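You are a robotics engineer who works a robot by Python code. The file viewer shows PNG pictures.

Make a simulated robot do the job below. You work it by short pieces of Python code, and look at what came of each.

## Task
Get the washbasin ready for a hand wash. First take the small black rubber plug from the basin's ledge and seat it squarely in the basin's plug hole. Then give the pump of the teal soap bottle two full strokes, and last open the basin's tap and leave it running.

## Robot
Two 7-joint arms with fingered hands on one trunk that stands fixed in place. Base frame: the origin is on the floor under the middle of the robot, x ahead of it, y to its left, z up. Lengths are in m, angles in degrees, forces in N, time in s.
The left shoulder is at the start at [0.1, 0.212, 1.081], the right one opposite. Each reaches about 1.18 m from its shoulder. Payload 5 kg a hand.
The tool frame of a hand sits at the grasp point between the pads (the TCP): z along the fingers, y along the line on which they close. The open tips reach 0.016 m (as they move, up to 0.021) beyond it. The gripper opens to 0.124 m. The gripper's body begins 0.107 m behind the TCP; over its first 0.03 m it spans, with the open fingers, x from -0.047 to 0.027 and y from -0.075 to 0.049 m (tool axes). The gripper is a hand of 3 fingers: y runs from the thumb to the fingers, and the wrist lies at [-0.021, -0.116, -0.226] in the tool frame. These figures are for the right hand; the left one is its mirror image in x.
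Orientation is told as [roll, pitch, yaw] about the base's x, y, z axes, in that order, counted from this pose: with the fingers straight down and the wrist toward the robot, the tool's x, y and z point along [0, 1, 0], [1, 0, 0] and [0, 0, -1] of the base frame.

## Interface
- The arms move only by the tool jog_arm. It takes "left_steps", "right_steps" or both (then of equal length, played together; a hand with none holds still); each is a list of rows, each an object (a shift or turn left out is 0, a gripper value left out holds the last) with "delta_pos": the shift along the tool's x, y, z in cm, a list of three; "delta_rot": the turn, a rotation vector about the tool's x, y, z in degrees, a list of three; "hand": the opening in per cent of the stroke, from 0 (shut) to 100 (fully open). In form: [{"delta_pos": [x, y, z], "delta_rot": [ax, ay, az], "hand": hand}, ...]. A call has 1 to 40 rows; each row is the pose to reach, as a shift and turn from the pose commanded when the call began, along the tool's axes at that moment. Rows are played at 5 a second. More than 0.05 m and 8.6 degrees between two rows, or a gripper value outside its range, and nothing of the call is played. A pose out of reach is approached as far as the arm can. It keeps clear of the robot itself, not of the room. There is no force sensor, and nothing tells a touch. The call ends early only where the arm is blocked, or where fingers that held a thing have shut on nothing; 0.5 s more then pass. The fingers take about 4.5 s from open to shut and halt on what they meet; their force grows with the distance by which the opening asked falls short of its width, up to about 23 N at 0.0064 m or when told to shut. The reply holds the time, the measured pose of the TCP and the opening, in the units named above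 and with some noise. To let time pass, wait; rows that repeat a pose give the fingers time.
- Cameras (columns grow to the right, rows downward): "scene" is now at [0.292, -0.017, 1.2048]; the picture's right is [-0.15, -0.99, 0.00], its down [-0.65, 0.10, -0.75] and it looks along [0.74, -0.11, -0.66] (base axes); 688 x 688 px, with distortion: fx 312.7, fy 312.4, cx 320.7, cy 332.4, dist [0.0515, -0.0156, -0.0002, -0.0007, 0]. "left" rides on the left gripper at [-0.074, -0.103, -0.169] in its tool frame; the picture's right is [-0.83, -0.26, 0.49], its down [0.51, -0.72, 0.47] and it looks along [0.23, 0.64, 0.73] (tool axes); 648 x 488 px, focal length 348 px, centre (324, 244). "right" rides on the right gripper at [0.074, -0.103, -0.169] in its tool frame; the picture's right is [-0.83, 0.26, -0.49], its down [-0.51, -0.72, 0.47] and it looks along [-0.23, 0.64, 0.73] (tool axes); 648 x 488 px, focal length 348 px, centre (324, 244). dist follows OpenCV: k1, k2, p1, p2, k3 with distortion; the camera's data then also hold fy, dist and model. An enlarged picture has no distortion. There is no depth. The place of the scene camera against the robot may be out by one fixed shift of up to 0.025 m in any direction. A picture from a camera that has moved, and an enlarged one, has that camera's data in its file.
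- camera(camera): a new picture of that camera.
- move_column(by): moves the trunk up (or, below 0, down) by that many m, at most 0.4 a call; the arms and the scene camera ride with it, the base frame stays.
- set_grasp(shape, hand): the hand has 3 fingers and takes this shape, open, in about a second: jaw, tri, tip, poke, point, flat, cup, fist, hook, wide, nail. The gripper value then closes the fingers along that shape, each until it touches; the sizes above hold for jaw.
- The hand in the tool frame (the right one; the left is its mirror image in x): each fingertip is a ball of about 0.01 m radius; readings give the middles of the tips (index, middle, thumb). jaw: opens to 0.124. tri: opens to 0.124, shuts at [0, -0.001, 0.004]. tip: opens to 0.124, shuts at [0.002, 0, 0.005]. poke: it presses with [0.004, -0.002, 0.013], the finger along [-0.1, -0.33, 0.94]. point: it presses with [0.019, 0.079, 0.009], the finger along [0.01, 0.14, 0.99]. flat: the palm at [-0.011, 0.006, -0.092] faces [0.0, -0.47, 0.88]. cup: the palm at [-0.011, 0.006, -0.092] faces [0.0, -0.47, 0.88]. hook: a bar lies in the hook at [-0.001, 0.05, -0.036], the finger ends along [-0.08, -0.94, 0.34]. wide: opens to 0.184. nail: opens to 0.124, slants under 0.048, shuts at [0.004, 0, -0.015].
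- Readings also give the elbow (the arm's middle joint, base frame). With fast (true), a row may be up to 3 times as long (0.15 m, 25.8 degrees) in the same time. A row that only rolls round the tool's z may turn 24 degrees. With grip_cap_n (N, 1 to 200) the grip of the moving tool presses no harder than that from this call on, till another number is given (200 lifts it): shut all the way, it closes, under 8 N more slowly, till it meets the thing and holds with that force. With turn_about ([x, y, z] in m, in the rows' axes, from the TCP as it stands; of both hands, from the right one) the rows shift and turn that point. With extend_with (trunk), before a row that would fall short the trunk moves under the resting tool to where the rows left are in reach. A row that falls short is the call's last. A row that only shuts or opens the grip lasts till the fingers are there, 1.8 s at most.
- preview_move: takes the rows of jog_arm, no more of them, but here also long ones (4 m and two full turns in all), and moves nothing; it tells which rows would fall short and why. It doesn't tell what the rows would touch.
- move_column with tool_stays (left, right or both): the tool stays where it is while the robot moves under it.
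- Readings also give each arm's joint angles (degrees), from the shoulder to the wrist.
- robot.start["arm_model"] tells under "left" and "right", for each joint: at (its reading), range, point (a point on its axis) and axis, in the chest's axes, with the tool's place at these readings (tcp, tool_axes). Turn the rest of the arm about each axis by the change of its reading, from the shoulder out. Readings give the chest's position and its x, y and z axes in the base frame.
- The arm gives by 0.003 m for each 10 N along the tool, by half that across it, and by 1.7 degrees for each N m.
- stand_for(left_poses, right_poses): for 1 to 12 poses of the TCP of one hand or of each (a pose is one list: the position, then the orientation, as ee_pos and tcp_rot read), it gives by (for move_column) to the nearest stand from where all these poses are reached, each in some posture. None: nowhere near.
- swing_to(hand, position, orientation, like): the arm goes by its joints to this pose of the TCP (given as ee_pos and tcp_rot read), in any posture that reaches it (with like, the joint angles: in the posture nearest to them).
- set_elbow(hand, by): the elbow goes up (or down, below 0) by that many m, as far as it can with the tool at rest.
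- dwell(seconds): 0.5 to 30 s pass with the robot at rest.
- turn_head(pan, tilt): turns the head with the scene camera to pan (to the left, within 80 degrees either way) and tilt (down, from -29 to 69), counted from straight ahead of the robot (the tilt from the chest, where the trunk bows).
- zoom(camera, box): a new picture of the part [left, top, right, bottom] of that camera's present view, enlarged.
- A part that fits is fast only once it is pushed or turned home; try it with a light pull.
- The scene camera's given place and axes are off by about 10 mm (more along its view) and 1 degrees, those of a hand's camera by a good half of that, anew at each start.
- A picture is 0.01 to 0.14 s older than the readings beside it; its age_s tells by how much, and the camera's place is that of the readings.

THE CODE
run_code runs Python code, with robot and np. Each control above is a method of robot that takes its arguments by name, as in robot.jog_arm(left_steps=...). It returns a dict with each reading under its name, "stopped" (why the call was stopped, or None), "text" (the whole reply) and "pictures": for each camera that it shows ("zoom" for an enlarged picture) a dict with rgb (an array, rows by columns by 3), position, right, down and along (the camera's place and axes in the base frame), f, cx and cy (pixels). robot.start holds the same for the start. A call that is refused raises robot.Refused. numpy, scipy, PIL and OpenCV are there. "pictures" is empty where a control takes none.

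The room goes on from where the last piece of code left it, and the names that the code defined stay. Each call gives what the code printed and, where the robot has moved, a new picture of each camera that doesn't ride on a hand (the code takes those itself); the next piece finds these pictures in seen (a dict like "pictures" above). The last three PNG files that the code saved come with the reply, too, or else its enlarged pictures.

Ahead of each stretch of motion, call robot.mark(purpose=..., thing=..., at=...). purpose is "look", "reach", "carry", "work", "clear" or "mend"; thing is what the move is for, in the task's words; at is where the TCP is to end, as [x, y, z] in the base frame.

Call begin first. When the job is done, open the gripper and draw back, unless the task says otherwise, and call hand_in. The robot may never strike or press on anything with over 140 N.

Request:
begin()

```text
The code runs in /workdir/runs/start0.
time: 0.0
left_ee_pos: [0.564, 0.2108, 1.1991]
left_tcp_rot: [-0.1, 0.0, 0.0]
left_opening: 0.1237
left_shape: jaw
left_fingertips: [[-0.0095, 0.0714, 0.0037], [0.0155, 0.0705, 0.0053], [0.0002, -0.0719, 0.002]]
left_joint angles: [135.5, 53.4, -47.3, 125.2, 87.4, -115.2, 65.1]
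left_elbow: [0.3979, 0.5804, 1.1518]
right_ee_pos: [0.5781, -0.3389, 1.2509]
right_tcp_rot: [0.0, 0.0, 0.0]
right_opening: 0.1239
right_shape: jaw
right_fingertips: [[0.0093, 0.0708, 0.0038], [-0.0162, 0.0718, 0.0052], [-0.0003, -0.0718, 0.0025]]
right_joint angles: [39.7, 122.4, 31.4, 114.9, 112.0, -73.5, 39.4]
right_elbow: [0.1152, -0.6075, 1.3532]
trunk travel left (down, up): [-0.27, 0.293]
chest position: [0.0838, -0.0011, 1.0933]
chest axes: [[0.8049, -0.0002, -0.5934], [0.0002, 1.0, 0.0], [0.5934, -0.0001, 0.8049]]
head pan, tilt: [-8.6, 41.5]
at 0 s; pictures: scene
```

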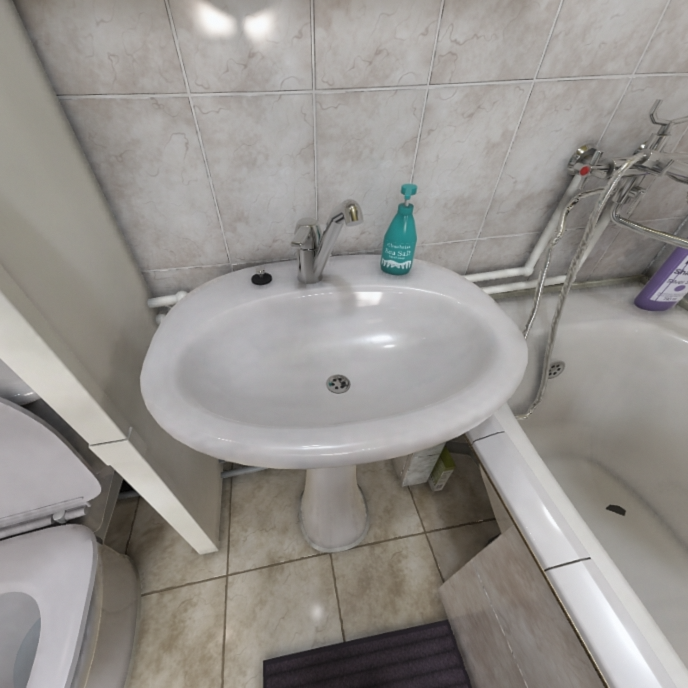

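```python
from PIL import Image
import json
print({k:v for k,v in robot.start.items() if k not in('pictures','text')})
def save(p,n):
    Image.fromarray(p['rgb']).save(n)
def info(p): return {k:v for k,v in p.items() if k!='rgb'}
S0=robot.start['pictures']['scene'];print(info(S0))
z1=robot.zoom(camera='scene',box=[230,170,430,370])['pictures']['zoom'];save(z1,'z1.png');print(info(z1))
L0=robot.camera(camera='left')['pictures']['left'];save(L0,'l0.png');print(info(L0))
R0=robot.camera(camera='right')['pictures']['right'];save(R0,'r0.png');print(info(R0))
```

```text
{'stopped': None, 'time': 0.0, 'left_ee_pos': [0.564, 0.2108, 1.1991], 'left_tcp_rot': [-0.1, 0.0, 0.0], 'left_opening': 0.1237, 'left_shape': 'jaw', 'left_fingertips': [[-0.0095, 0.0714, 0.0037], [0.0155, 0.0705, 0.0053], [0.0002, -0.0719, 0.002]], 'left_joint angles': [135.5, 53.4, -47.3, 125.2, 87.4, -115.2, 65.1], 'left_elbow': [0.3979, 0.5804, 1.1518], 'right_ee_pos': [0.5781, -0.3389, 1.2509], 'right_tcp_rot': [0.0, 0.0, 0.0], 'right_opening': 0.1239, 'right_shape': 'jaw', 'right_fingertips': [[0.0093, 0.0708, 0.0038], [-0.0162, 0.0718, 0.0052], [-0.0003, -0.0718, 0.0025]], 'right_joint angles': [39.7, 122.4, 31.4, 114.9, 112.0, -73.5, 39.4], 'right_elbow': [0.1152, -0.6075, 1.3532], 'trunk travel left (down, up)': [-0.27, 0.293], 'chest position': [0.0838, -0.0011, 1.0933], 'chest axes': [[0.8049, -0.0002, -0.5934], [0.0002, 1.0, 0.0], [0.5934, -0.0001, 0.8049]], 'head pan, tilt': [-8.6, 41.5], 'arm_model': {'left': {'at': [135.53, 53.44, -47.27, 125.21, 87.43, -115.17, 65.06], 'range': [[-66.0, 170.0], [-23.0, 147.0], [-147.0, 147.0], [2.0, 144.0], [-164.0, 164.0], [-115.0, 115.0], [-172.0, 172.0]], 'point': [[0.02, 0.1279, 0.0], [0.02, 0.2117, 0.0], [0.0799, 0.327, 0.061], [0.217, 0.5803, 0.2356], [0.1856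, 0.4788, 0.3355], [0.096, 0.2324, 0.4818], [0.1487, 0.2324, 0.4661]], 'axis': [[0.0, -1.0, 0.0], [-0.7137, 0.0, 0.7005], [-0.4172, -0.8033, -0.4251], [0.906, -0.4042, -0.1255], [0.2986, 0.8206, -0.4874], [-0.2591, -0.4218, -0.8689], [-0.9583, 0.0001, 0.2857]], 'slides': [False, False, False, False, False, False, False], 'tcp': [0.323, 0.2111, 0.369], 'tool_axes': [[0.0001, 1.0, -0.0001], [0.8049, 0.0, 0.5934], [0.5934, -0.0001, -0.8049]]}, 'right': {'at': [39.72, 122.35, 31.45, 114.88, 111.99, -73.49, 39.4], 'range': [[-66.0, 170.0], [-23.0, 147.0], [-147.0, 147.0], [2.0, 144.0], [-164.0, 164.0], [-115.0, 115.0], [-172.0, 172.0]], 'point': [[0.02, -0.128, 0.0], [0.02, -0.2117, 0.0], [-0.0291, -0.333, 0.0591], [-0.1302, -0.6059, 0.2286], [-0.0673, -0.5432, 0.3443], [0.0779, -0.3604, 0.5332], [0.1306, -0.3604, 0.5175]], 'axis': [[0.0, -1.0, 0.0], [-0.7691, 0.0, -0.6391], [-0.342, -0.8448, 0.4115], [-0.8619, 0.4565, 0.2209], [0.4836, 0.6087, 0.629], [0.1811, -0.7727, 0.6084], [0.9585, 0.0001, -0.2852]], 'slides': [False, False, False, False, False, False, False], 'tcp': [0.305, -0.339, 0.4205], 'tool_axes': [[-0.0001, 1.0, -0.0001], [0.8046, 0.0001, 0.5939], [0.5939, 0.0, -0.8046]]}}}
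{'position': array([ 0.292 , -0.017 ,  1.2048]), 'right': array([-0.1495, -0.9888,  0.    ]), 'down': array([-0.6546,  0.099 , -0.7495]), 'along': array([ 0.741 , -0.112 , -0.6621]), 'f': 312.7, 'cx': 320.7, 'cy': 332.4, 'fy': 312.4, 'dist': array([ 0.0515, -0.0156, -0.0002, -0.0007,  0.    ]), 'model': 'radial', 'age_s': 0.051}
{'position': array([ 0.292 , -0.017 ,  1.2048]), 'right': array([-0.1495, -0.9888,  0.    ]), 'down': array([-0.6546,  0.099 , -0.7495]), 'along': array([ 0.741 , -0.112 , -0.6621]), 'f': 1081.9, 'cx': 312.0, 'cy': 556.5, 'age_s': 0.051}
{'position': array([0.4586, 0.1388, 1.3681]), 'right': array([-0.2621, -0.83  , -0.4922]), 'down': array([-0.7215,  0.5073, -0.4713]), 'along': array([ 0.641 ,  0.2316, -0.7318]), 'f': 347.5, 'cx': 324.0, 'cy': 244.0, 'age_s': 0.052}
{'position': array([ 0.4756, -0.2647,  1.4186]), 'right': array([ 0.2615, -0.8298,  0.4931]), 'down': array([-0.7211, -0.5075, -0.4715]), 'along': array([ 0.6414, -0.2323, -0.7311]), 'f': 347.5, 'cx': 324.0, 'cy': 244.0, 'age_s': 0.046}
at 0 s; pictures: z1.png, l0.png, r0.png
```

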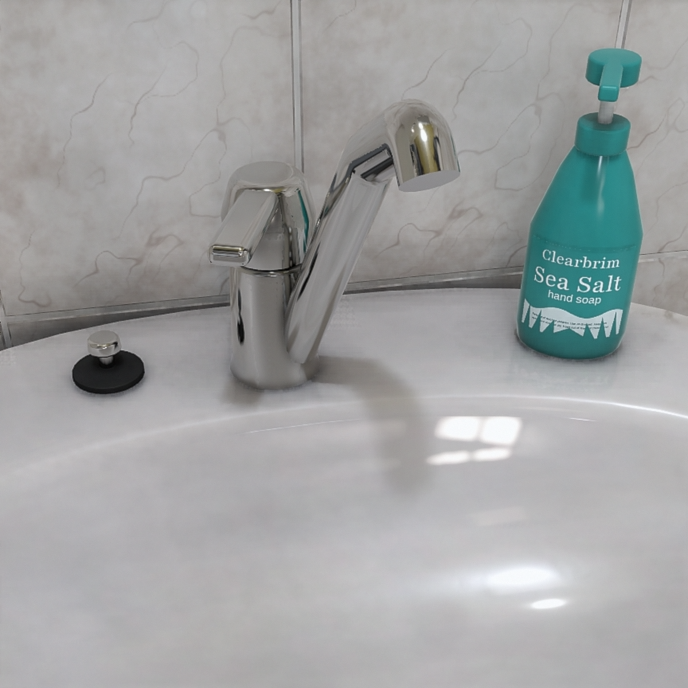

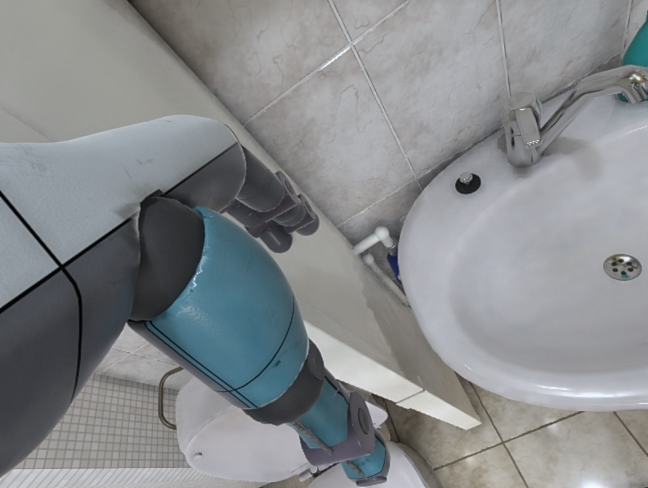

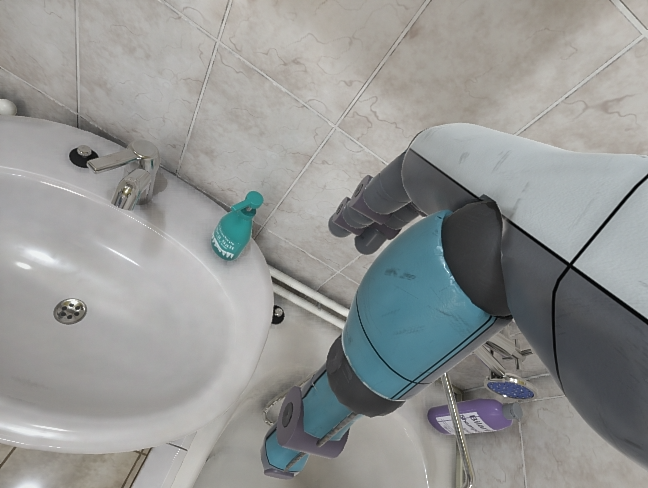

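```python
import cv2
def Z(cam,cx,cy,h,name=None,hy=None):
    hy=hy or h
    p=robot.zoom(camera=cam,box=[int(cx-h),int(cy-hy),int(cx+h),int(cy+hy)])['pictures']['zoom']
    if name: save(p,name)
    return p
def ray(p,u,v):
    if 'dist' in p and p.get('dist') is not None:
        K=np.array([[p['f'],0,p['cx']],[0,p.get('fy',p['f']),p['cy']],[0,0,1]])
        x,y=cv2.undistortPoints(np.array([[[u,v]]],float),K,np.array(p['dist']))[0,0]
    else: x,y=(u-p['cx'])/p['f'],(v-p['cy'])/p['f']
    d=np.array(p['along'])+x*np.array(p['right'])+y*np.array(p['down'])
    return np.array(p['position']),d/np.linalg.norm(d)
def tri(*obs):
    A=np.zeros((3,3));b=np.zeros(3);rs=[ray(*o) for o in obs]
    for o,d in rs:
        M=np.eye(3)-np.outer(d,d);A+=M;b+=M@o
    X=np.linalg.solve(A,b)
    return X,[round(float(np.linalg.norm(np.cross(X-o,d))),4) for o,d in rs]
def proj(p,X):
    d=np.array(X)-p['position'];z=d@p['along'];x=d@p['right']/z;y=d@p['down']/z
    if 'dist' in p:
        k1,k2,p1,p2,k3=p['dist'];r=x*x+y*y;s=1+k1*r+k2*r*r
        x,y=x*s+2*p1*x*y+p2*(r+2*x*x),y*s+p1*(r+2*y*y)+2*p2*x*y
    return np.array([p['cx']+p['f']*x,p['cy']+p.get('fy',p['f'])*y])
def onz(p,u,v,z):
    o,d=ray(p,u,v);return o+d*(z-o[2])/d[2]
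sp=Z('scene',261,275,28,'a.png');lp=Z('left',467,183,28,'b.png');rp=Z('right',84,156,28,'c.png')
for p in(sp,lp,rp):print(info(p),p['rgb'].shape)
```

```text
{'position': array([ 0.292 , -0.017 ,  1.2048]), 'right': array([-0.1495, -0.9888,  0.    ]), 'down': array([-0.6546,  0.099 , -0.7495]), 'along': array([ 0.741 , -0.112 , -0.6621]), 'f': 3857.6, 'cx': 1077.0, 'cy': 1049.3, 'age_s': 0.051} (688, 688, 3)
{'position': array([0.4586, 0.1388, 1.3681]), 'right': array([-0.2621, -0.83  , -0.4922]), 'down': array([-0.7215,  0.5073, -0.4713]), 'along': array([ 0.641 ,  0.2316, -0.7318]), 'f': 3027.8, 'cx': -922.1, 'cy': 775.6, 'age_s': 0.052} (488, 648, 3)
{'position': array([ 0.4756, -0.2647,  1.4186]), 'right': array([ 0.2615, -0.8298,  0.4931]), 'down': array([-0.7211, -0.5075, -0.4715]), 'along': array([ 0.6414, -0.2323, -0.7311]), 'f': 3027.8, 'cx': 2415.4, 'cy': 1010.9, 'age_s': 0.046} (488, 648, 3)
at 0 s; pictures: a.png, b.png, c.png
```

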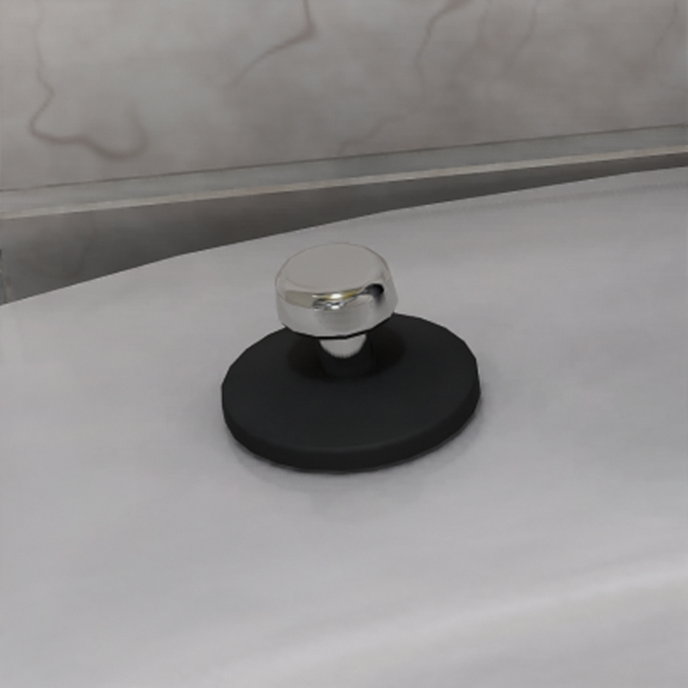

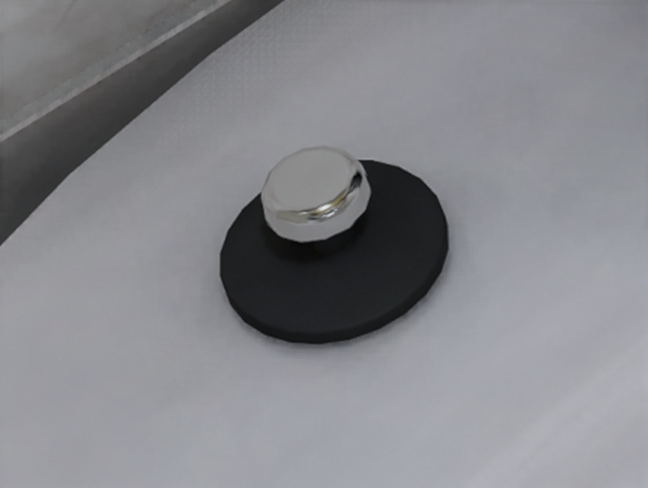

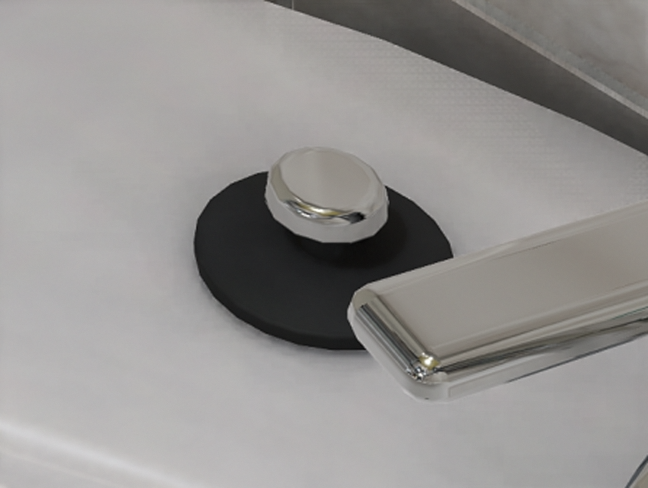

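```python
print('knob top',tri((sp,333,268),(lp,311,177),(rp,328,179)), tri((lp,311,177),(rp,328,179)))
print('disc top',tri((sp,351,381),(lp,333,247),(rp,324,254)), tri((lp,333,247),(rp,324,254)))
sh=Z('scene',338,383,28,'a.png');lh=Z('left',620,266,28,'b.png');rh=Z('right',70,311,28,'c.png')
```

```text
knob top (array([0.85611127, 0.01637081, 0.87940214]), [0.0066, 0.003, 0.006]) (array([0.86148305, 0.01563667, 0.8681216 ]), [0.0004, 0.0004])
disc top (array([0.854926  , 0.01642302, 0.85861486]), [0.0065, 0.0033, 0.006]) (array([0.86047225, 0.01596908, 0.84651159]), [0.0003, 0.0003])
at 0 s; pictures: a.png, b.png, c.png
```

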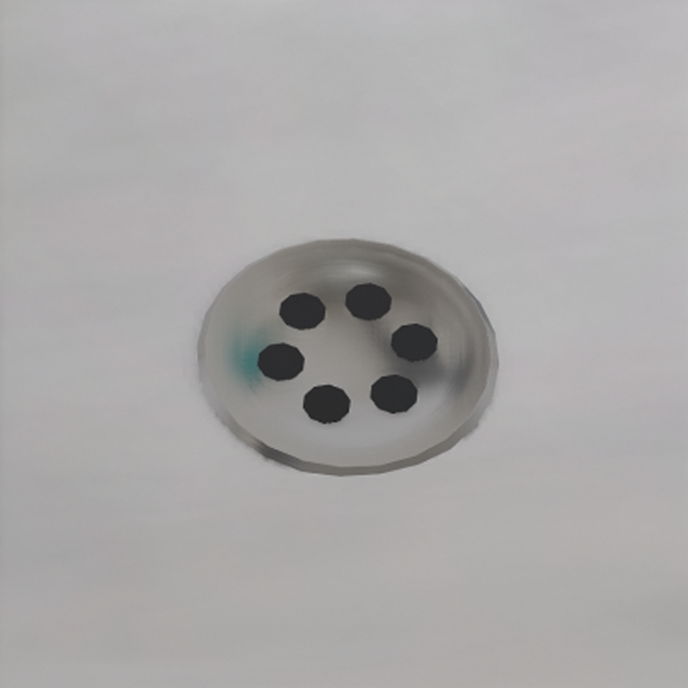

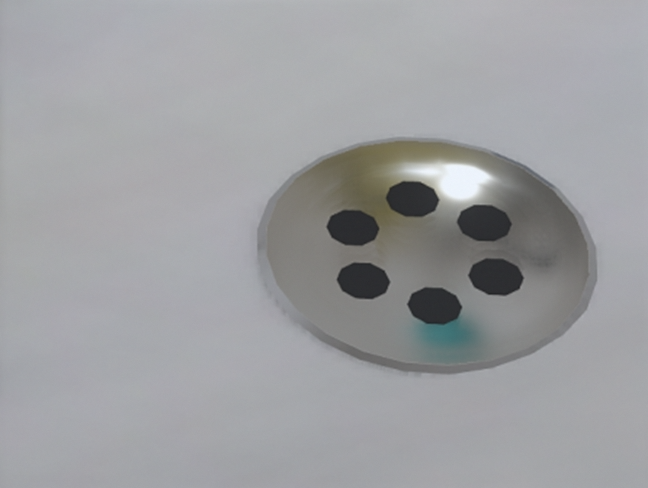

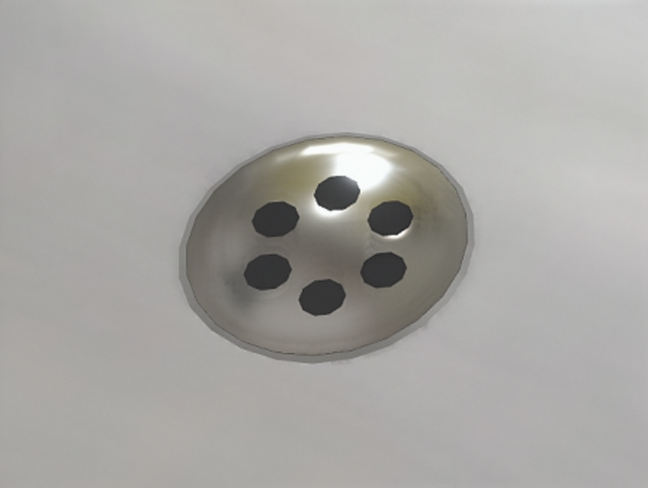

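```python
print('hole',tri((sh,347.5,352.5),(lh,424,252),(rh,329.5,245)), tri((lh,424,252),(rh,329.5,245)))
ss=Z('scene',403,225,52,'a.png');rs=Z('right',240,225,45,'b.png');ss2=Z('scene',408,198,22,'c.png')
```

```text
hole (array([ 0.65669177, -0.10403326,  0.73917638]), [0.0054, 0.0054, 0.0032]) (array([ 0.65816249, -0.10363817,  0.72587821]), [0.0, 0.0])
at 0 s; pictures: a.png, b.png, c.png
```

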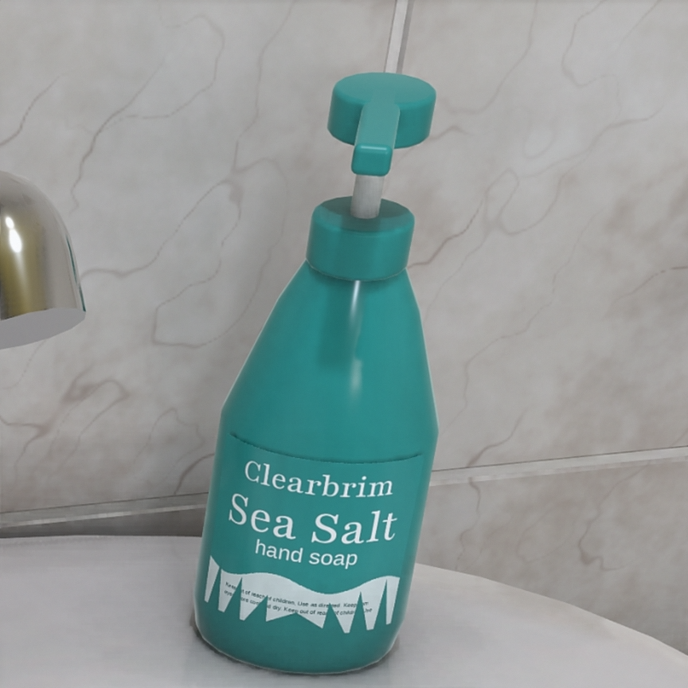

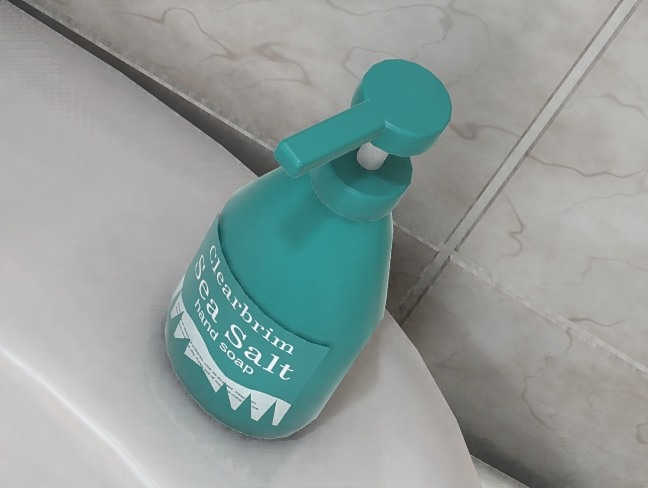

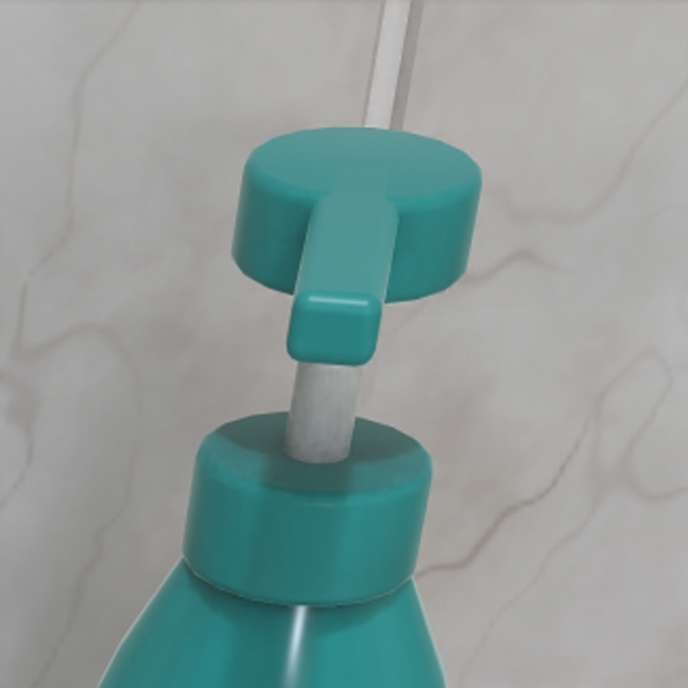

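```python
st=Z('scene',325,240,50,'a.png');lt=Z('left',550,120,55,'b.png');rt=Z('right',128,172,45,'c.png')
```

```text
at 0 s; pictures: a.png, b.png, c.png
```

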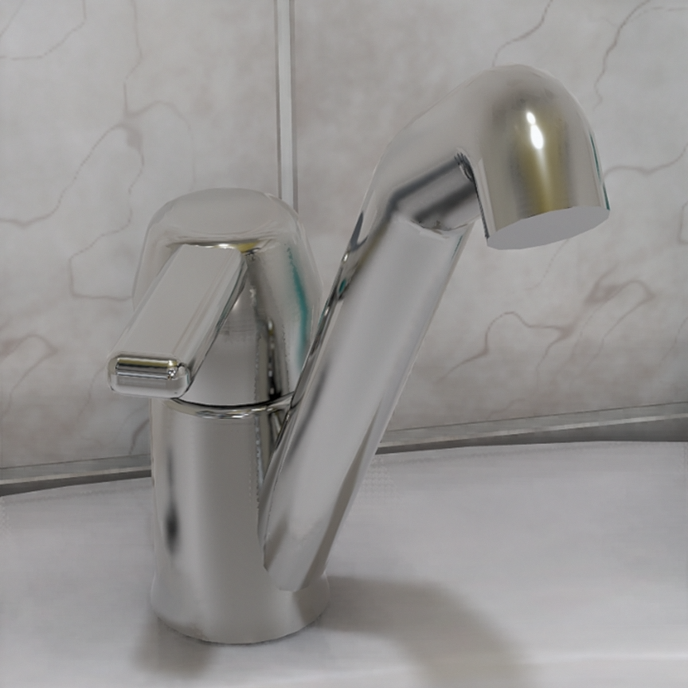

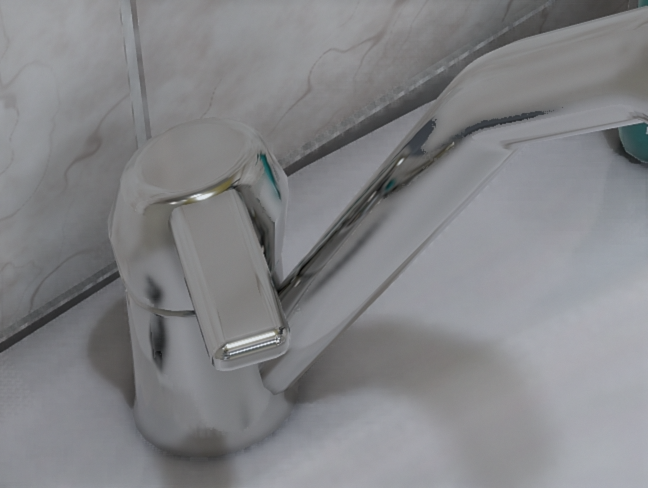

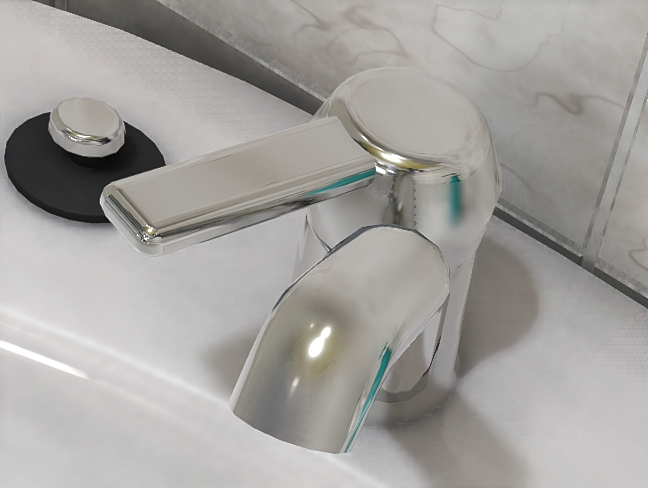

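```python
from scipy.optimize import least_squares
from scipy.spatial.transform import Rotation as Rot
pts={
'knob':[('s',sp,333,268),('l',lp,311,177),('r',rp,328,179)],
'disc':[('s',sp,351,381),('l',lp,333,247),('r',rp,324,254)],
'hole':[('s',sh,347.5,352.5),('l',lh,424,252),('r',rh,329.5,245)],
'levtip':[('s',st,148,375),('l',lt,250,350),('r',rt,127,220)],
'cap':[('s',st,222,213),('l',lt,193,157),('r',rt,410,113)],
'levroot':[('s',st,213,247),('l',lt,206,200),('r',rt,353,140)],
'pump':[('s',ss2,363,164),('r',rs,407,97)],
'nozzle':[('s',ss2,333,327),('r',rs,287,159)],
}
def corr(p,e):
    R=np.array([p['right'],p['down'],p['along']]).T
    q=dict(p);R2=R@Rot.from_rotvec(e[3:]).as_matrix()
    q['position']=np.array(p['position'])+R@e[:3];q['right'],q['down'],q['along']=R2.T
    return q
sig={'s':np.array([.012,.012,.015]+[np.radians(.7)]*3),'l':np.array([.0035,.0035,.005]+[np.radians(.4)]*3),'r':np.array([.0035,.0035,.005]+[np.radians(.4)]*3)}
def BA(pts,extra=None,show=True):
    names=list(pts);X0=np.array([tri(*[o[1:] for o in pts[n]])[0] for n in names])
    def un(x): return {c:x[6*i:6*i+6] for i,c in enumerate('slr')},dict(zip(names,x[18:].reshape(-1,3)))
    def f(x):
        E,P=un(x);r=[E[c]/sig[c] for c in 'slr']
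        for n in names:
            for c,p,u,v in pts[n]:
                q=corr(p,E[c]);dist=np.linalg.norm(P[n]-q['position'])
                r.append((proj(q,P[n])-[u,v])/p['f']*dist/0.0006)
        if extra: r.append(extra(E,P))
        return np.concatenate(r)
    s=least_squares(f,np.r_[np.zeros(18),X0.ravel()],x_scale=0.01)
    E,P=un(s.x);C=np.sqrt(np.diag(np.linalg.inv(s.jac.T@s.jac)))[18:].reshape(-1,3)
    if show:
        print('cost',s.cost)
        for c in E:print(c,np.round(E[c][:3]*1000,1),np.round(np.degrees(E[c][3:]),2))
        for i,n in enumerate(names):print(n,np.round(P[n],4),np.round(C[i]*1000,1))
    return E,P
E,P=BA(pts)
spc=corr(sp,E['s'])
d=(P['knob']-spc['position'])@spc['along'];print('knob dia',122*d/sp['f'],'disc dia',258*((P['disc']-spc['position'])@spc['along'])/sp['f'])
shc=corr(sh,E['s']);print('hole dia',300*((P['hole']-shc['position'])@shc['along'])/sh['f'])
a=Z('scene',344,344,344,'a.png');b=Z('left',486,122,162,'b.png',122);c=Z('right',162,122,162,'c.png',122)
```

```text
cost 6.343061576617212
s [-3.1  7.1  5.6] [-0.39  0.37  1.39]
l [ 0.6 -0.6  0.4] [-0.04  0.1  -0.08]
r [-0.1 -0.4 -1.8] [ 0.27 -0.04 -0.34]
knob [0.8567 0.0157 0.8739] [ 8.7  4.  10.3]
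disc [0.8555 0.0159 0.853 ] [ 8.8  4.1 10.7]
hole [ 0.6568 -0.1038  0.7303] [ 6.   3.9 12.6]
levtip [ 0.7763 -0.0532  0.9576] [6.8 3.4 8.2]
cap [ 0.8486 -0.0827  0.966 ] [8.1 3.6 8.4]
levroot [ 0.8325 -0.0768  0.9632] [7.8 3.5 8.4]
pump [ 0.8385 -0.2626  1.0155] [8.  4.7 7.8]
nozzle [ 0.8004 -0.2448  1.0112] [7.2 4.4 7.6]
knob dia 0.01981911201065523 disc dia 0.04278874544330389
hole dia 0.04598249691436429
at 0 s; pictures: a.png, b.png, c.png
```

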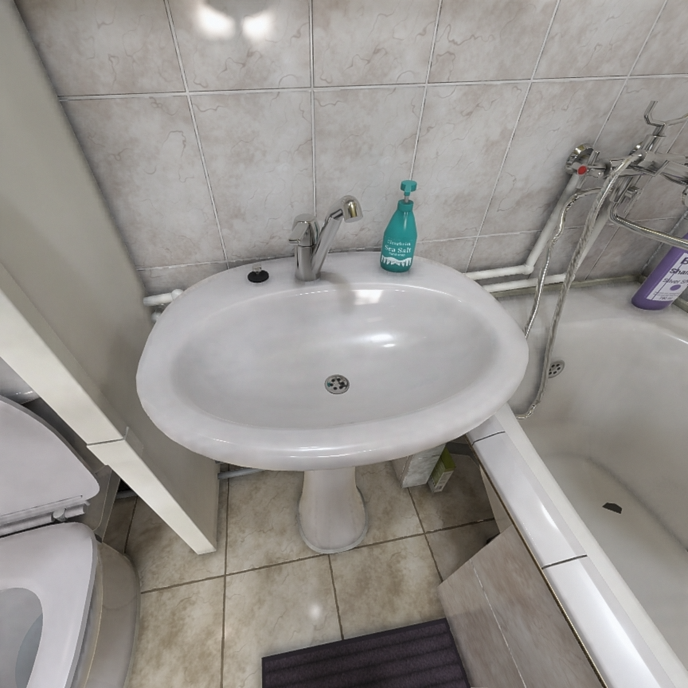

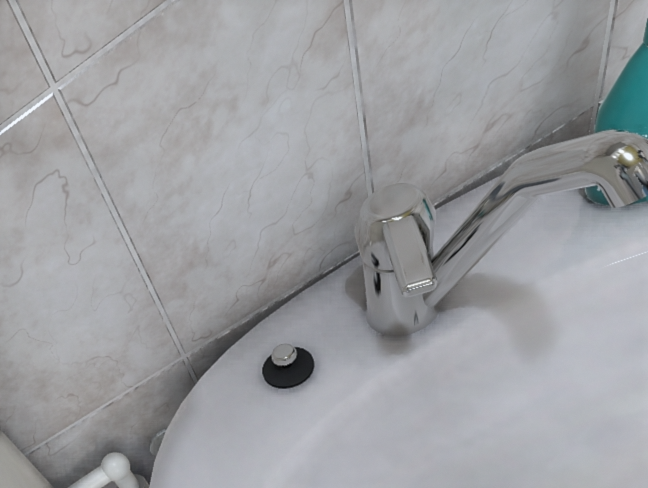

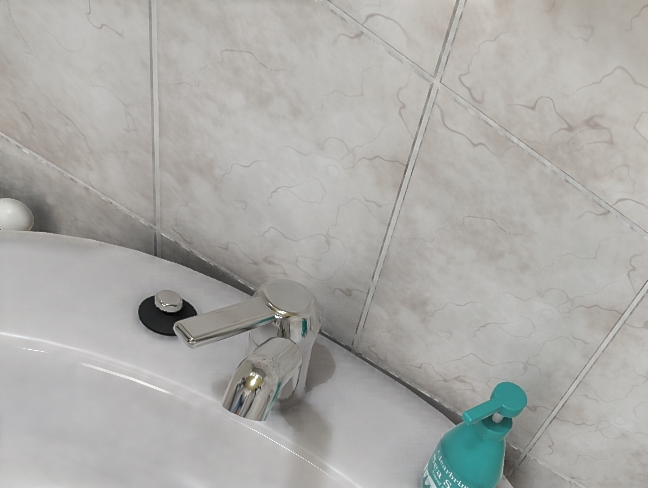

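```python
sa,lb,rc=a,b,c
pts.update({
'A':[('s',sa,188,91),('l',lb,54,88)],
'A2':[('s',sa,228,261),('l',lb,186,356),('r',rc,158,230)],
'B':[('s',sa,313,88),('r',rc,436,81)],
})
E,P=BA(pts)
def C(p,c):return corr(p,E[c])
print('spout end',tri((C(st,'s'),548,226),(C(rt,'r'),292,420),(C(lb,'l'),634,192)))
print('spout top',tri((C(st,'s'),520,75),(C(rt,'r'),335,290)))
print('spout knee',tri((C(st,'s'),425,190),(C(lt,'l'),478,115),(C(rt,'r'),390,275)))
for n,(u,v) in dict(front=(330,468),left=(141,375),right=(527,355),innerfront=(330,428),innerback=(335,290),backl=(230,272),backr=(430,261)).items():
    print(n,onz(C(S0,'s'),u,v,0.845))
for n,(u,v) in dict(d1=(200,554),d2=(218,549),d3=(222,480)).items():
    print(n,onz(C(S0,'s'),u,v,0.0))
print('door',tri((C(S0,'s'),128,440),(C(L0,'l'),421,391)),tri((C(S0,'s'),218,549),(C(L0,'l'),481,423)))
```

```text
cost 9.850513756584705
s [-3.1  9.9  5.5] [-0.59  0.31  1.26]
l [ 0.4 -1.7  1.4] [-0.29 -0.15  0.03]
r [-0.6  0.2 -3.1] [ 0.27  0.32 -0.43]
knob [0.8645 0.0175 0.8637] [7.9 4.  9.1]
disc [0.8635 0.0177 0.8422] [7.9 4.  9.5]
hole [ 0.6614 -0.1045  0.7165] [ 5.6  4.  11. ]
levtip [ 0.7816 -0.0526  0.9503] [6.3 3.4 7.5]
cap [ 0.8554 -0.0824  0.9584] [7.3 3.6 7.6]
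levroot [ 0.8389 -0.0765  0.9556] [7.1 3.5 7.6]
pump [ 0.8457 -0.2652  1.0086] [7.1 4.5 6.9]
nozzle [ 0.8065 -0.247   1.0046] [6.5 4.3 6.9]
A [0.9328 0.083  1.1386] [9.  4.  5.6]
A2 [0.9404 0.0821 0.8393] [9.3 4.6 9.9]
B [ 0.9374 -0.1135  1.1367] [8.3 3.5 5.6]
spout end (array([ 0.72097142, -0.13348676,  1.00548593]), [0.0012, 0.0005, 0.0008])
spout top (array([ 0.7381667 , -0.130034  ,  1.03213956]), [0.0017, 0.0017])
spout knee (array([ 0.78159569, -0.12006687,  0.98945901]), [0.0014, 0.0012, 0.0004])
front [ 0.44691774 -0.04628894  0.845     ]
left [0.62868027 0.19573956 0.845     ]
right [ 0.56575842 -0.3698239   0.845     ]
innerfront [ 0.49544025 -0.05568282  0.845     ]
innerback [ 0.78911052 -0.12239097  0.845     ]
backl [0.89534822 0.08267813 0.845     ]
backr [ 0.85856886 -0.34850167  0.845     ]
d1 [0.63569967 0.32934151 0.        ]
d2 [ 6.38733894e-01  2.74637735e-01 -2.22044605e-16]
d3 [0.85532701 0.27786581 0.        ]
door (array([0.62626423, 0.27479935, 0.6905185 ]), [0.0026, 0.0026]) (array([0.62820915, 0.27185222, 0.02614385]), [0.0046, 0.0046])
at 0 s; pictures: none, as the robot has not moved
```

```python
from scipy.spatial.transform import Slerp
from scipy.interpolate import CubicSpline, PchipInterpolator
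RZ=np.array([[0,1,0],[1,0,0],[0,0,-1.]]).T
def RM(rpy): return Rot.from_euler('xyz',rpy,degrees=True).as_matrix()@RZ
def RPY(R): return Rot.from_matrix(R@RZ.T).as_euler('xyz',degrees=True)
cmd={h:[np.array(robot.start[h+'_ee_pos']),RM(robot.start[h+'_tcp_rot'])] for h in('left','right')}
last=robot.start
def rows(h,poses):
    p0,R0_=cmd[h];out=[]
    for p,R,g in poses:
        r={'delta_pos':[float(x) for x in R0_.T@(np.array(p)-p0)*100],'delta_rot':[float(x) for x in Rot.from_matrix(R0_.T@R).as_rotvec(degrees=True)]}
        if g is not None:r['hand']=float(g)
        out.append(r)
    return out
def FK(h,rd,q=None):
    m=robot.start['arm_model'][h];q=np.array(rd[h+'_joint angles'] if q is None else q)
    pt=np.array(m['point']+[m['tcp']]);ax=np.array(m['axis']);T=np.array(m['tool_axes']).T
    for i in range(7):
        R=Rot.from_rotvec(ax[i]*np.radians(q[i]-m['at'][i])).as_matrix()
        pt[i+1:]=(pt[i+1:]-pt[i])@R.T+pt[i];ax[i+1:]=ax[i+1:]@R.T;T=R@T
    Cx=np.array(rd['chest axes']).T
    return pt@Cx.T+rd['chest position'],Cx@T
print(np.round(FK('right',last)[0],3));print(np.round(FK('left',last)[0],3))
for h in('right','left'):
  for yaw in(0,-20):
    r=robot.preview_move(**{h+'_steps':rows(h,[([0.78,0.0,1.14],RM([0,0,yaw]),None),([0.862,0.017,0.865],RM([0,0,yaw]),None),([0.8,0.02,0.9],RM([0,0,yaw]),None),([0.66,-0.104,0.745],RM([0,0,yaw]),None)])})
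    print(h,yaw,r['text'])
```

```text
[[ 0.1   -0.129  1.081]
 [ 0.1   -0.213  1.081]
 [ 0.095 -0.334  1.158]
 [ 0.115 -0.607  1.355]
 [ 0.234 -0.544  1.41 ]
 [ 0.463 -0.361  1.476]
 [ 0.496 -0.361  1.432]
 [ 0.579 -0.34   1.25 ]]
[[0.1   0.127 1.081]
 [0.1   0.211 1.081]
 [0.184 0.326 1.095]
 [0.399 0.579 1.154]
 [0.433 0.477 1.253]
 [0.447 0.231 1.424]
 [0.48  0.231 1.38 ]
 [0.563 0.21  1.198]]
right 0 right hand would fall short: row 1, 2, 3 (row 1: joint 2 at its end (1 is at the shoulder); short by 0.034 m and 0.0 degrees; another posture of the arm reaches the last pose; with extend_with the robot looks for a place from which the rows are in reach)
right fingertips at the last pose, as now bent (base frame): [[0.732, -0.095, 0.741], [0.733, -0.12, 0.74], [0.589, -0.104, 0.743]]
right -20 right hand would fall short: row 1, 2, 3, 4 (row 1: joint 2 at its end (1 is at the shoulder); short by 0.069 m and 3.0 degrees; another posture of the arm reaches the last pose; with extend_with the robot looks for a place from which the rows are in reach)
right fingertips at the last pose, as now bent (base frame): [[0.731, -0.12, 0.741], [0.723, -0.144, 0.74], [0.593, -0.079, 0.743]]
left 0 every row is in reach
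left fingertips at the last pose, as now bent (base frame): [[0.73, -0.112, 0.74], [0.73, -0.087, 0.739], [0.587, -0.103, 0.742]]
left -20 every row is in reach
left fingertips at the last pose, as now bent (base frame): [[0.722, -0.136, 0.74], [0.731, -0.112, 0.739], [0.591, -0.078, 0.742]]
at 0 s; pictures: scene
```

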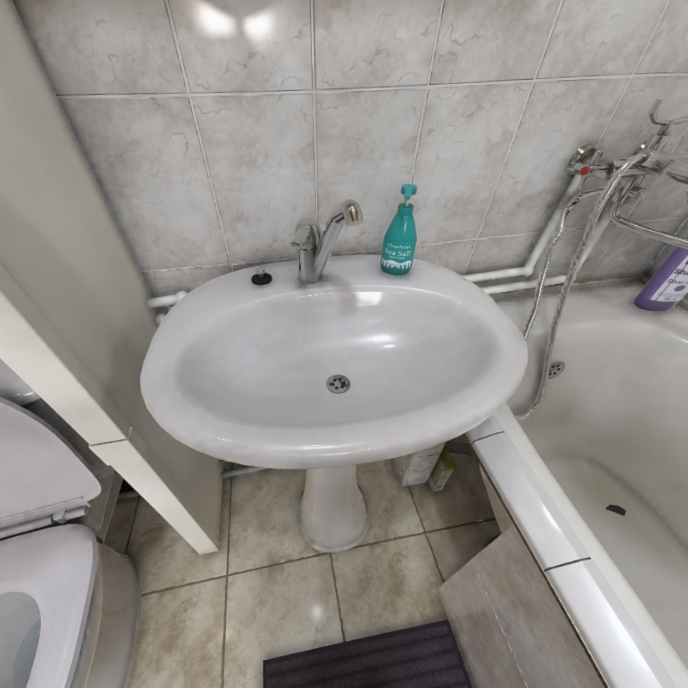

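```python
print(r.keys())
def IK(h,p,R,q0,rd=None,w=0.002,elz=None):
    rd=rd or last;m=robot.start['arm_model'][h];rg=np.array(m['range'])
    q0=np.clip(q0,rg[:,0]+.01,rg[:,1]-.01)
    def f(q):
        pt,T=FK(h,rd,q)
        r=[(pt[-1]-p)*100,Rot.from_matrix(T@R.T).as_rotvec()*30,(q-q0)*w]
        if elz is not None:r.append([(pt[3,2]-elz)*10])
        return np.concatenate(r)
    s=least_squares(f,q0,bounds=(rg[:,0],rg[:,1]),max_nfev=60)
    pt,T=FK(h,rd,s.x)
    return s.x,pt,np.linalg.norm(pt[-1]-p)
def partclear(pt):
    d=9
    for a,b in((1,3),(3,4),(4,5)):
        for t in np.linspace(0,1,30):
            X=pt[a]*(1-t)+pt[b]*t
            d=min(d,np.hypot(max(0.625-X[0],0),max(0.272-X[1],X[1]-0.33,0)))
    return d
for h in('left','right'):
  for yaw in (0,-15,15):
    q=np.array(last[h+'_joint angles']);p0=cmd[h][0]
    way=[p0,[0.70,0.05,1.1],[0.84,0.02,0.97],[0.862,0.017,0.865]]
    for i in range(3):
        for t in np.linspace(.2,1,5):
            q,pt,e=IK(h,np.array(way[i])*(1-t)+np.array(way[i+1])*t,RM([0,0,yaw*min(1,i+t)]),q)
        print(h,yaw,np.round(q),np.round(pt[3],2),round(e,3),round(partclear(pt),3))
    if yaw==0:
      for ez in(1.3,1.2,1.1,1.0,.9,.85,.8):
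        q2,pt,e=IK(h,np.array(way[-1]),RM([0,0,yaw]),q,elz=ez);print('   ',ez,np.round(q2),np.round(pt[3],2),round(e,3),round(partclear(pt),3))
```

```text
dict_keys(['stopped', 'text', 'every row is in reach', 'left fingertips at the last pose, as now bent (base frame)', 'pictures'])
left 0 [ 130.   35.  -62.  114.   67. -107.   69.] [0.51 0.46 1.12] 0.0 0.061
left 0 [122.  29. -70.  98.  54. -92.  62.] [0.53 0.42 1.06] 0.0 0.0
left 0 [115.  29. -74.  96.  48. -85.  63.] [0.53 0.41 1.01] 0.0 0.0
    1.3 [ 158.   20. -133.   96.   76.  -46.   84.] [0.51 0.35 1.3 ] 0.0 0.028
    1.2 [ 144.   28. -113.   96.   67.  -62.   78.] [0.52 0.4  1.2 ] 0.0 0.0
    1.1 [129.  31. -92.  96.  58. -74.  71.] [0.53 0.42 1.1 ] 0.0 0.0
    1.0 [114.  29. -72.  96.  47. -85.  62.] [0.53 0.41 1.  ] 0.0 0.0
    0.9 [100.  22. -52.  96.  34. -96.  50.] [0.52 0.37 0.9 ] 0.0 0.014
    0.85 [  93.   16.  -41.   96.   26. -100.   42.] [0.51 0.32 0.85] 0.0 0.041
    0.8 [  87.    7.  -29.   96.   13. -104.   30.] [0.49 0.25 0.8 ] 0.0 0.091
left -15 [ 127.   37.  -58.  114.   71. -100.   54.] [0.5  0.47 1.11] 0.0 0.057
left -15 [119.  31. -66.  98.  59. -85.  46.] [0.52 0.43 1.04] 0.0 0.0
left -15 [112.  31. -69.  96.  53. -78.  46.] [0.52 0.43 0.99] 0.0 0.0
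left 15 [ 132.   32.  -65.  113.   66. -115.   84.] [0.52 0.44 1.14] 0.0 0.06
left 15 [125.  27. -74.  97.  53. -99.  77.] [0.54 0.4  1.08] 0.0 0.0
left 15 [118.  27. -78.  95.  47. -92.  78.] [0.54 0.39 1.03] 0.0 0.0
right 0 [-27. 147.  90. 113.  79. -84.  81.] [ 0.48 -0.44  1.27] 0.026 0.291
right 0 [-44. 147.  90. 102.  64. -76.  72.] [ 0.51 -0.44  1.15] 0.029 0.317
right 0 [-53. 147.  90. 100.  55. -72.  72.] [ 0.52 -0.44  1.08] 0.031 0.322
    1.3 [-51. 147.  87. 100.  56. -70.  74.] [ 0.52 -0.44  1.1 ] 0.031 0.323
    1.2 [-52. 147.  88. 100.  56. -71.  73.] [ 0.52 -0.44  1.09] 0.031 0.323
    1.1 [-53. 147.  90. 100.  55. -72.  73.] [ 0.52 -0.44  1.08] 0.031 0.322
    1.0 [-54. 147.  91. 100.  54. -73.  72.] [ 0.52 -0.44  1.08] 0.031 0.322
    0.9 [-56. 147.  93. 100.  53. -74.  71.] [ 0.52 -0.44  1.07] 0.031 0.323
    0.85 [-56. 147.  94. 100.  53. -74.  71.] [ 0.52 -0.44  1.06] 0.031 0.323
    0.8 [-57. 147.  94. 100.  53. -74.  71.] [ 0.52 -0.44  1.06] 0.031 0.323
right -15 [-27. 147.  90. 114.  79. -91.  94.] [ 0.48 -0.44  1.27] 0.043 0.29
right -15 [-44. 147.  90. 103.  62. -83.  86.] [ 0.51 -0.44  1.15] 0.044 0.312
right -15 [-53. 147.  90. 102.  53. -79.  86.] [ 0.52 -0.44  1.08] 0.046 0.317
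right 15 [-27. 147.  90. 111.  82. -78.  67.] [ 0.48 -0.44  1.27] 0.011 0.292
right 15 [-44. 147.  90.  99.  69. -69.  56.] [ 0.51 -0.44  1.15] 0.016 0.326
right 15 [-53. 147.  90.  98.  60. -65.  56.] [ 0.52 -0.44  1.08] 0.018 0.332
at 0 s; pictures: none, as the robot has not moved
```

```python
spout=[np.array([0.835,-0.095,0.87]),np.array([0.782,-0.12,0.99]),np.array([0.738,-0.13,1.02]),np.array([0.72,-0.134,1.005])]
def segd(a,b,c,d):
    t=np.linspace(0,1,25)[:,None];A=a*(1-t)+b*t;B=c*(1-t)+d*t
    return np.linalg.norm(A[:,None]-B[None],axis=2).min()
def spclear(pt): return min(segd(pt[i],pt[i+1],spout[j],spout[j+1]) for i in(4,5) for j in range(3))-0.015
for ez in(1.3,1.2,1.1,1.0):
    q,pt,e=IK('right',np.array([0.862,0.017,0.865]),RM([0,0,-30]),np.array([144,28,-113,96,67,-62,78.]),elz=ez)
    print(ez,np.round(q),np.round(pt[3],2),np.round(pt[5],2),round(e,3),round(spclear(pt),3))
q0=np.array(last['right_joint angles'])
for tgt,yaw in(([0.68,-0.04,1.13],-15),([0.70,0.0,1.10],-20)):
  for ez in(1.3,1.22):
    q,pt,e=IK('right',np.array(tgt),RM([0,0,yaw]),np.array([144,28,-90,110,67,-90,78.]),elz=ez)
    print(tgt,ez,np.round(q),np.round(pt[3],2),round(e,3))
    for t in np.linspace(0,1,7):
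        pt,T=FK('right',last,q0*(1-t)+q*t);print('    ',np.round(pt[-1],2),np.round(RPY(T)),np.round(pt[3],2))
```

```text
1.3 [ 156.    9. -132.   89.   84.  -65.  109.] [ 0.52 -0.26  1.3 ] [0.75 0.06 1.09] 0.0 0.154
1.2 [ 143.   17. -111.   89.   69.  -82.  105.] [ 0.55 -0.32  1.2 ] [0.75 0.06 1.09] 0.0 0.116
1.1 [129.  20. -92.  89.  56. -94.  98.] [ 0.56 -0.34  1.1 ] [0.75 0.06 1.09] 0.0 0.077
1.0 [ 115.   18.  -73.   89.   41. -105.   89.] [ 0.56 -0.33  1.  ] [0.75 0.06 1.09] 0.0 0.045
[0.68, -0.04, 1.13] 1.3 [158.  35. -92. 113.  84. -96.  91.] [ 0.45 -0.46  1.3 ] 0.0
     [ 0.58 -0.34  1.25] [-0.  0. -0.] [ 0.11 -0.61  1.35]
     [ 0.56 -0.45  1.21] [ 16.   2. -15.] [ 0.07 -0.67  1.24]
     [ 0.59 -0.45  1.14] [ 28.   9. -18.] [ 0.11 -0.69  1.12]
     [ 0.64 -0.37  1.1 ] [ 34.  15. -15.] [ 0.21 -0.68  1.06]
     [ 0.67 -0.24  1.1 ] [ 30.  17. -10.] [ 0.34 -0.63  1.07]
     [ 0.68 -0.11  1.11] [ 17.  13. -10.] [ 0.43 -0.55  1.16]
     [ 0.68 -0.04  1.13] [ -0.  -0. -15.] [ 0.45 -0.46  1.3 ]
[0.68, -0.04, 1.13] 1.22 [ 144.   33.  -75.  113.   76. -109.   88.] [ 0.49 -0.45  1.22] 0.0
     [ 0.58 -0.34  1.25] [-0.  0. -0.] [ 0.11 -0.61  1.35]
     [ 0.56 -0.45  1.21] [ 13.   2. -15.] [ 0.08 -0.67  1.24]
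     [ 0.58 -0.47  1.13] [ 24.   9. -20.] [ 0.12 -0.69  1.12]
     [ 0.63 -0.4   1.09] [ 29.  15. -18.] [ 0.21 -0.68  1.04]
     [ 0.67 -0.28  1.08] [ 25.  17. -14.] [ 0.33 -0.63  1.04]
     [ 0.69 -0.15  1.1 ] [ 15.  13. -13.] [ 0.44 -0.55  1.1 ]
     [ 0.68 -0.04  1.13] [  0.  -0. -15.] [ 0.49 -0.45  1.22]
[0.7, 0.0, 1.1] 1.3 [157.  29. -94. 110.  82. -97.  98.] [ 0.48 -0.41  1.3 ] 0.0
     [ 0.58 -0.34  1.25] [-0.  0. -0.] [ 0.11 -0.61  1.35]
     [ 0.57 -0.45  1.2 ] [ 17.   3. -16.] [ 0.08 -0.67  1.23]
     [ 0.6  -0.45  1.12] [ 31.  12. -20.] [ 0.12 -0.69  1.11]
     [ 0.66 -0.36  1.08] [ 36.  19. -16.] [ 0.24 -0.67  1.04]
     [ 0.7  -0.21  1.07] [ 31.  22. -12.] [ 0.36 -0.61  1.06]
     [ 0.7  -0.07  1.08] [ 17.  16. -14.] [ 0.46 -0.52  1.16]
     [ 0.7 -0.   1.1] [ -0.  -0. -20.] [ 0.48 -0.41  1.3 ]
[0.7, 0.0, 1.1] 1.22 [ 144.   28.  -79.  110.   74. -109.   95.] [ 0.52 -0.41  1.22] 0.0
     [ 0.58 -0.34  1.25] [-0.  0. -0.] [ 0.11 -0.61  1.35]
     [ 0.57 -0.45  1.2 ] [ 15.   3. -16.] [ 0.08 -0.67  1.23]
     [ 0.59 -0.47  1.12] [ 26.  12. -21.] [ 0.13 -0.69  1.11]
     [ 0.65 -0.39  1.06] [ 30.  19. -20.] [ 0.23 -0.67  1.03]
     [ 0.69 -0.25  1.05] [ 26.  22. -17.] [ 0.36 -0.61  1.03]
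     [ 0.71 -0.11  1.07] [ 14.  16. -17.] [ 0.47 -0.52  1.1 ]
     [ 0.7 -0.   1.1] [  0.   0. -20.] [ 0.52 -0.41  1.22]
at 0 s; pictures: none, as the robot has not moved
```

```python
def show(r,h='right'):
    global last
    last=r
    print('t',r['time'],'stopped',r['stopped']);print(*[f"{k}={r[h+'_'+k]}" for k in('ee_pos','tcp_rot','opening','fingertips','joint angles','elbow')],sep='\n');print('chest',r['chest position'],'spout clear',round(spclear(FK(h,r)[0]),3))
tgt=[0.69,-0.04,1.16]
q,pt,e=IK('right',np.array(tgt),RM([0,0,-15]),np.array([158,35,-92,113,84,-96,91.]),elz=1.32);print(q)
robot.mark(purpose='reach',thing='black rubber plug',at=[0.862,0.017,0.865])
r=robot.swing_to(hand='right',position=tgt,orientation=[0,0,-15],like=[float(x) for x in q]);show(r)
cmd['right']=[np.array(tgt),RM([0,0,-15])]
R1=robot.camera(camera='right')['pictures']['right'];save(R1,'a.png')
def Zat(cam,full,X,h,name=None):
    u,v=proj(corr(full,E[cam[0]]),X);H,W=full['rgb'].shape[:2]
    hx=h*W/H
    u=np.clip(u,hx,W-hx);v=np.clip(v,h,H-h)
    return Z(cam,u,v,hx,name,h)
rp1=Zat('right',R1,P['knob'],30,'b.png');rh1=Zat('right',R1,P['hole'],30,'c.png')
```

```text
[161.47138306  33.7833813  -92.81159714 109.42164447  85.90656924
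 -95.78118324  87.71960014]
t 8.6 stopped None
ee_pos=[0.6913, -0.04, 1.1596]
tcp_rot=[0.0, 0.1, -14.8]
opening=0.124
fingertips=[[0.0093, 0.0708, 0.0038], [-0.0162, 0.0718, 0.0052], [-0.0003, -0.0718, 0.0025]]
joint angles=[158.5, 34.0, -89.3, 109.5, 84.3, -98.3, 87.3]
elbow=[0.4541, -0.4489, 1.3048]
chest [0.0838, -0.0012, 1.0934] spout clear 0.344
at 9 s; pictures: scene, a.png, b.png, c.png
```

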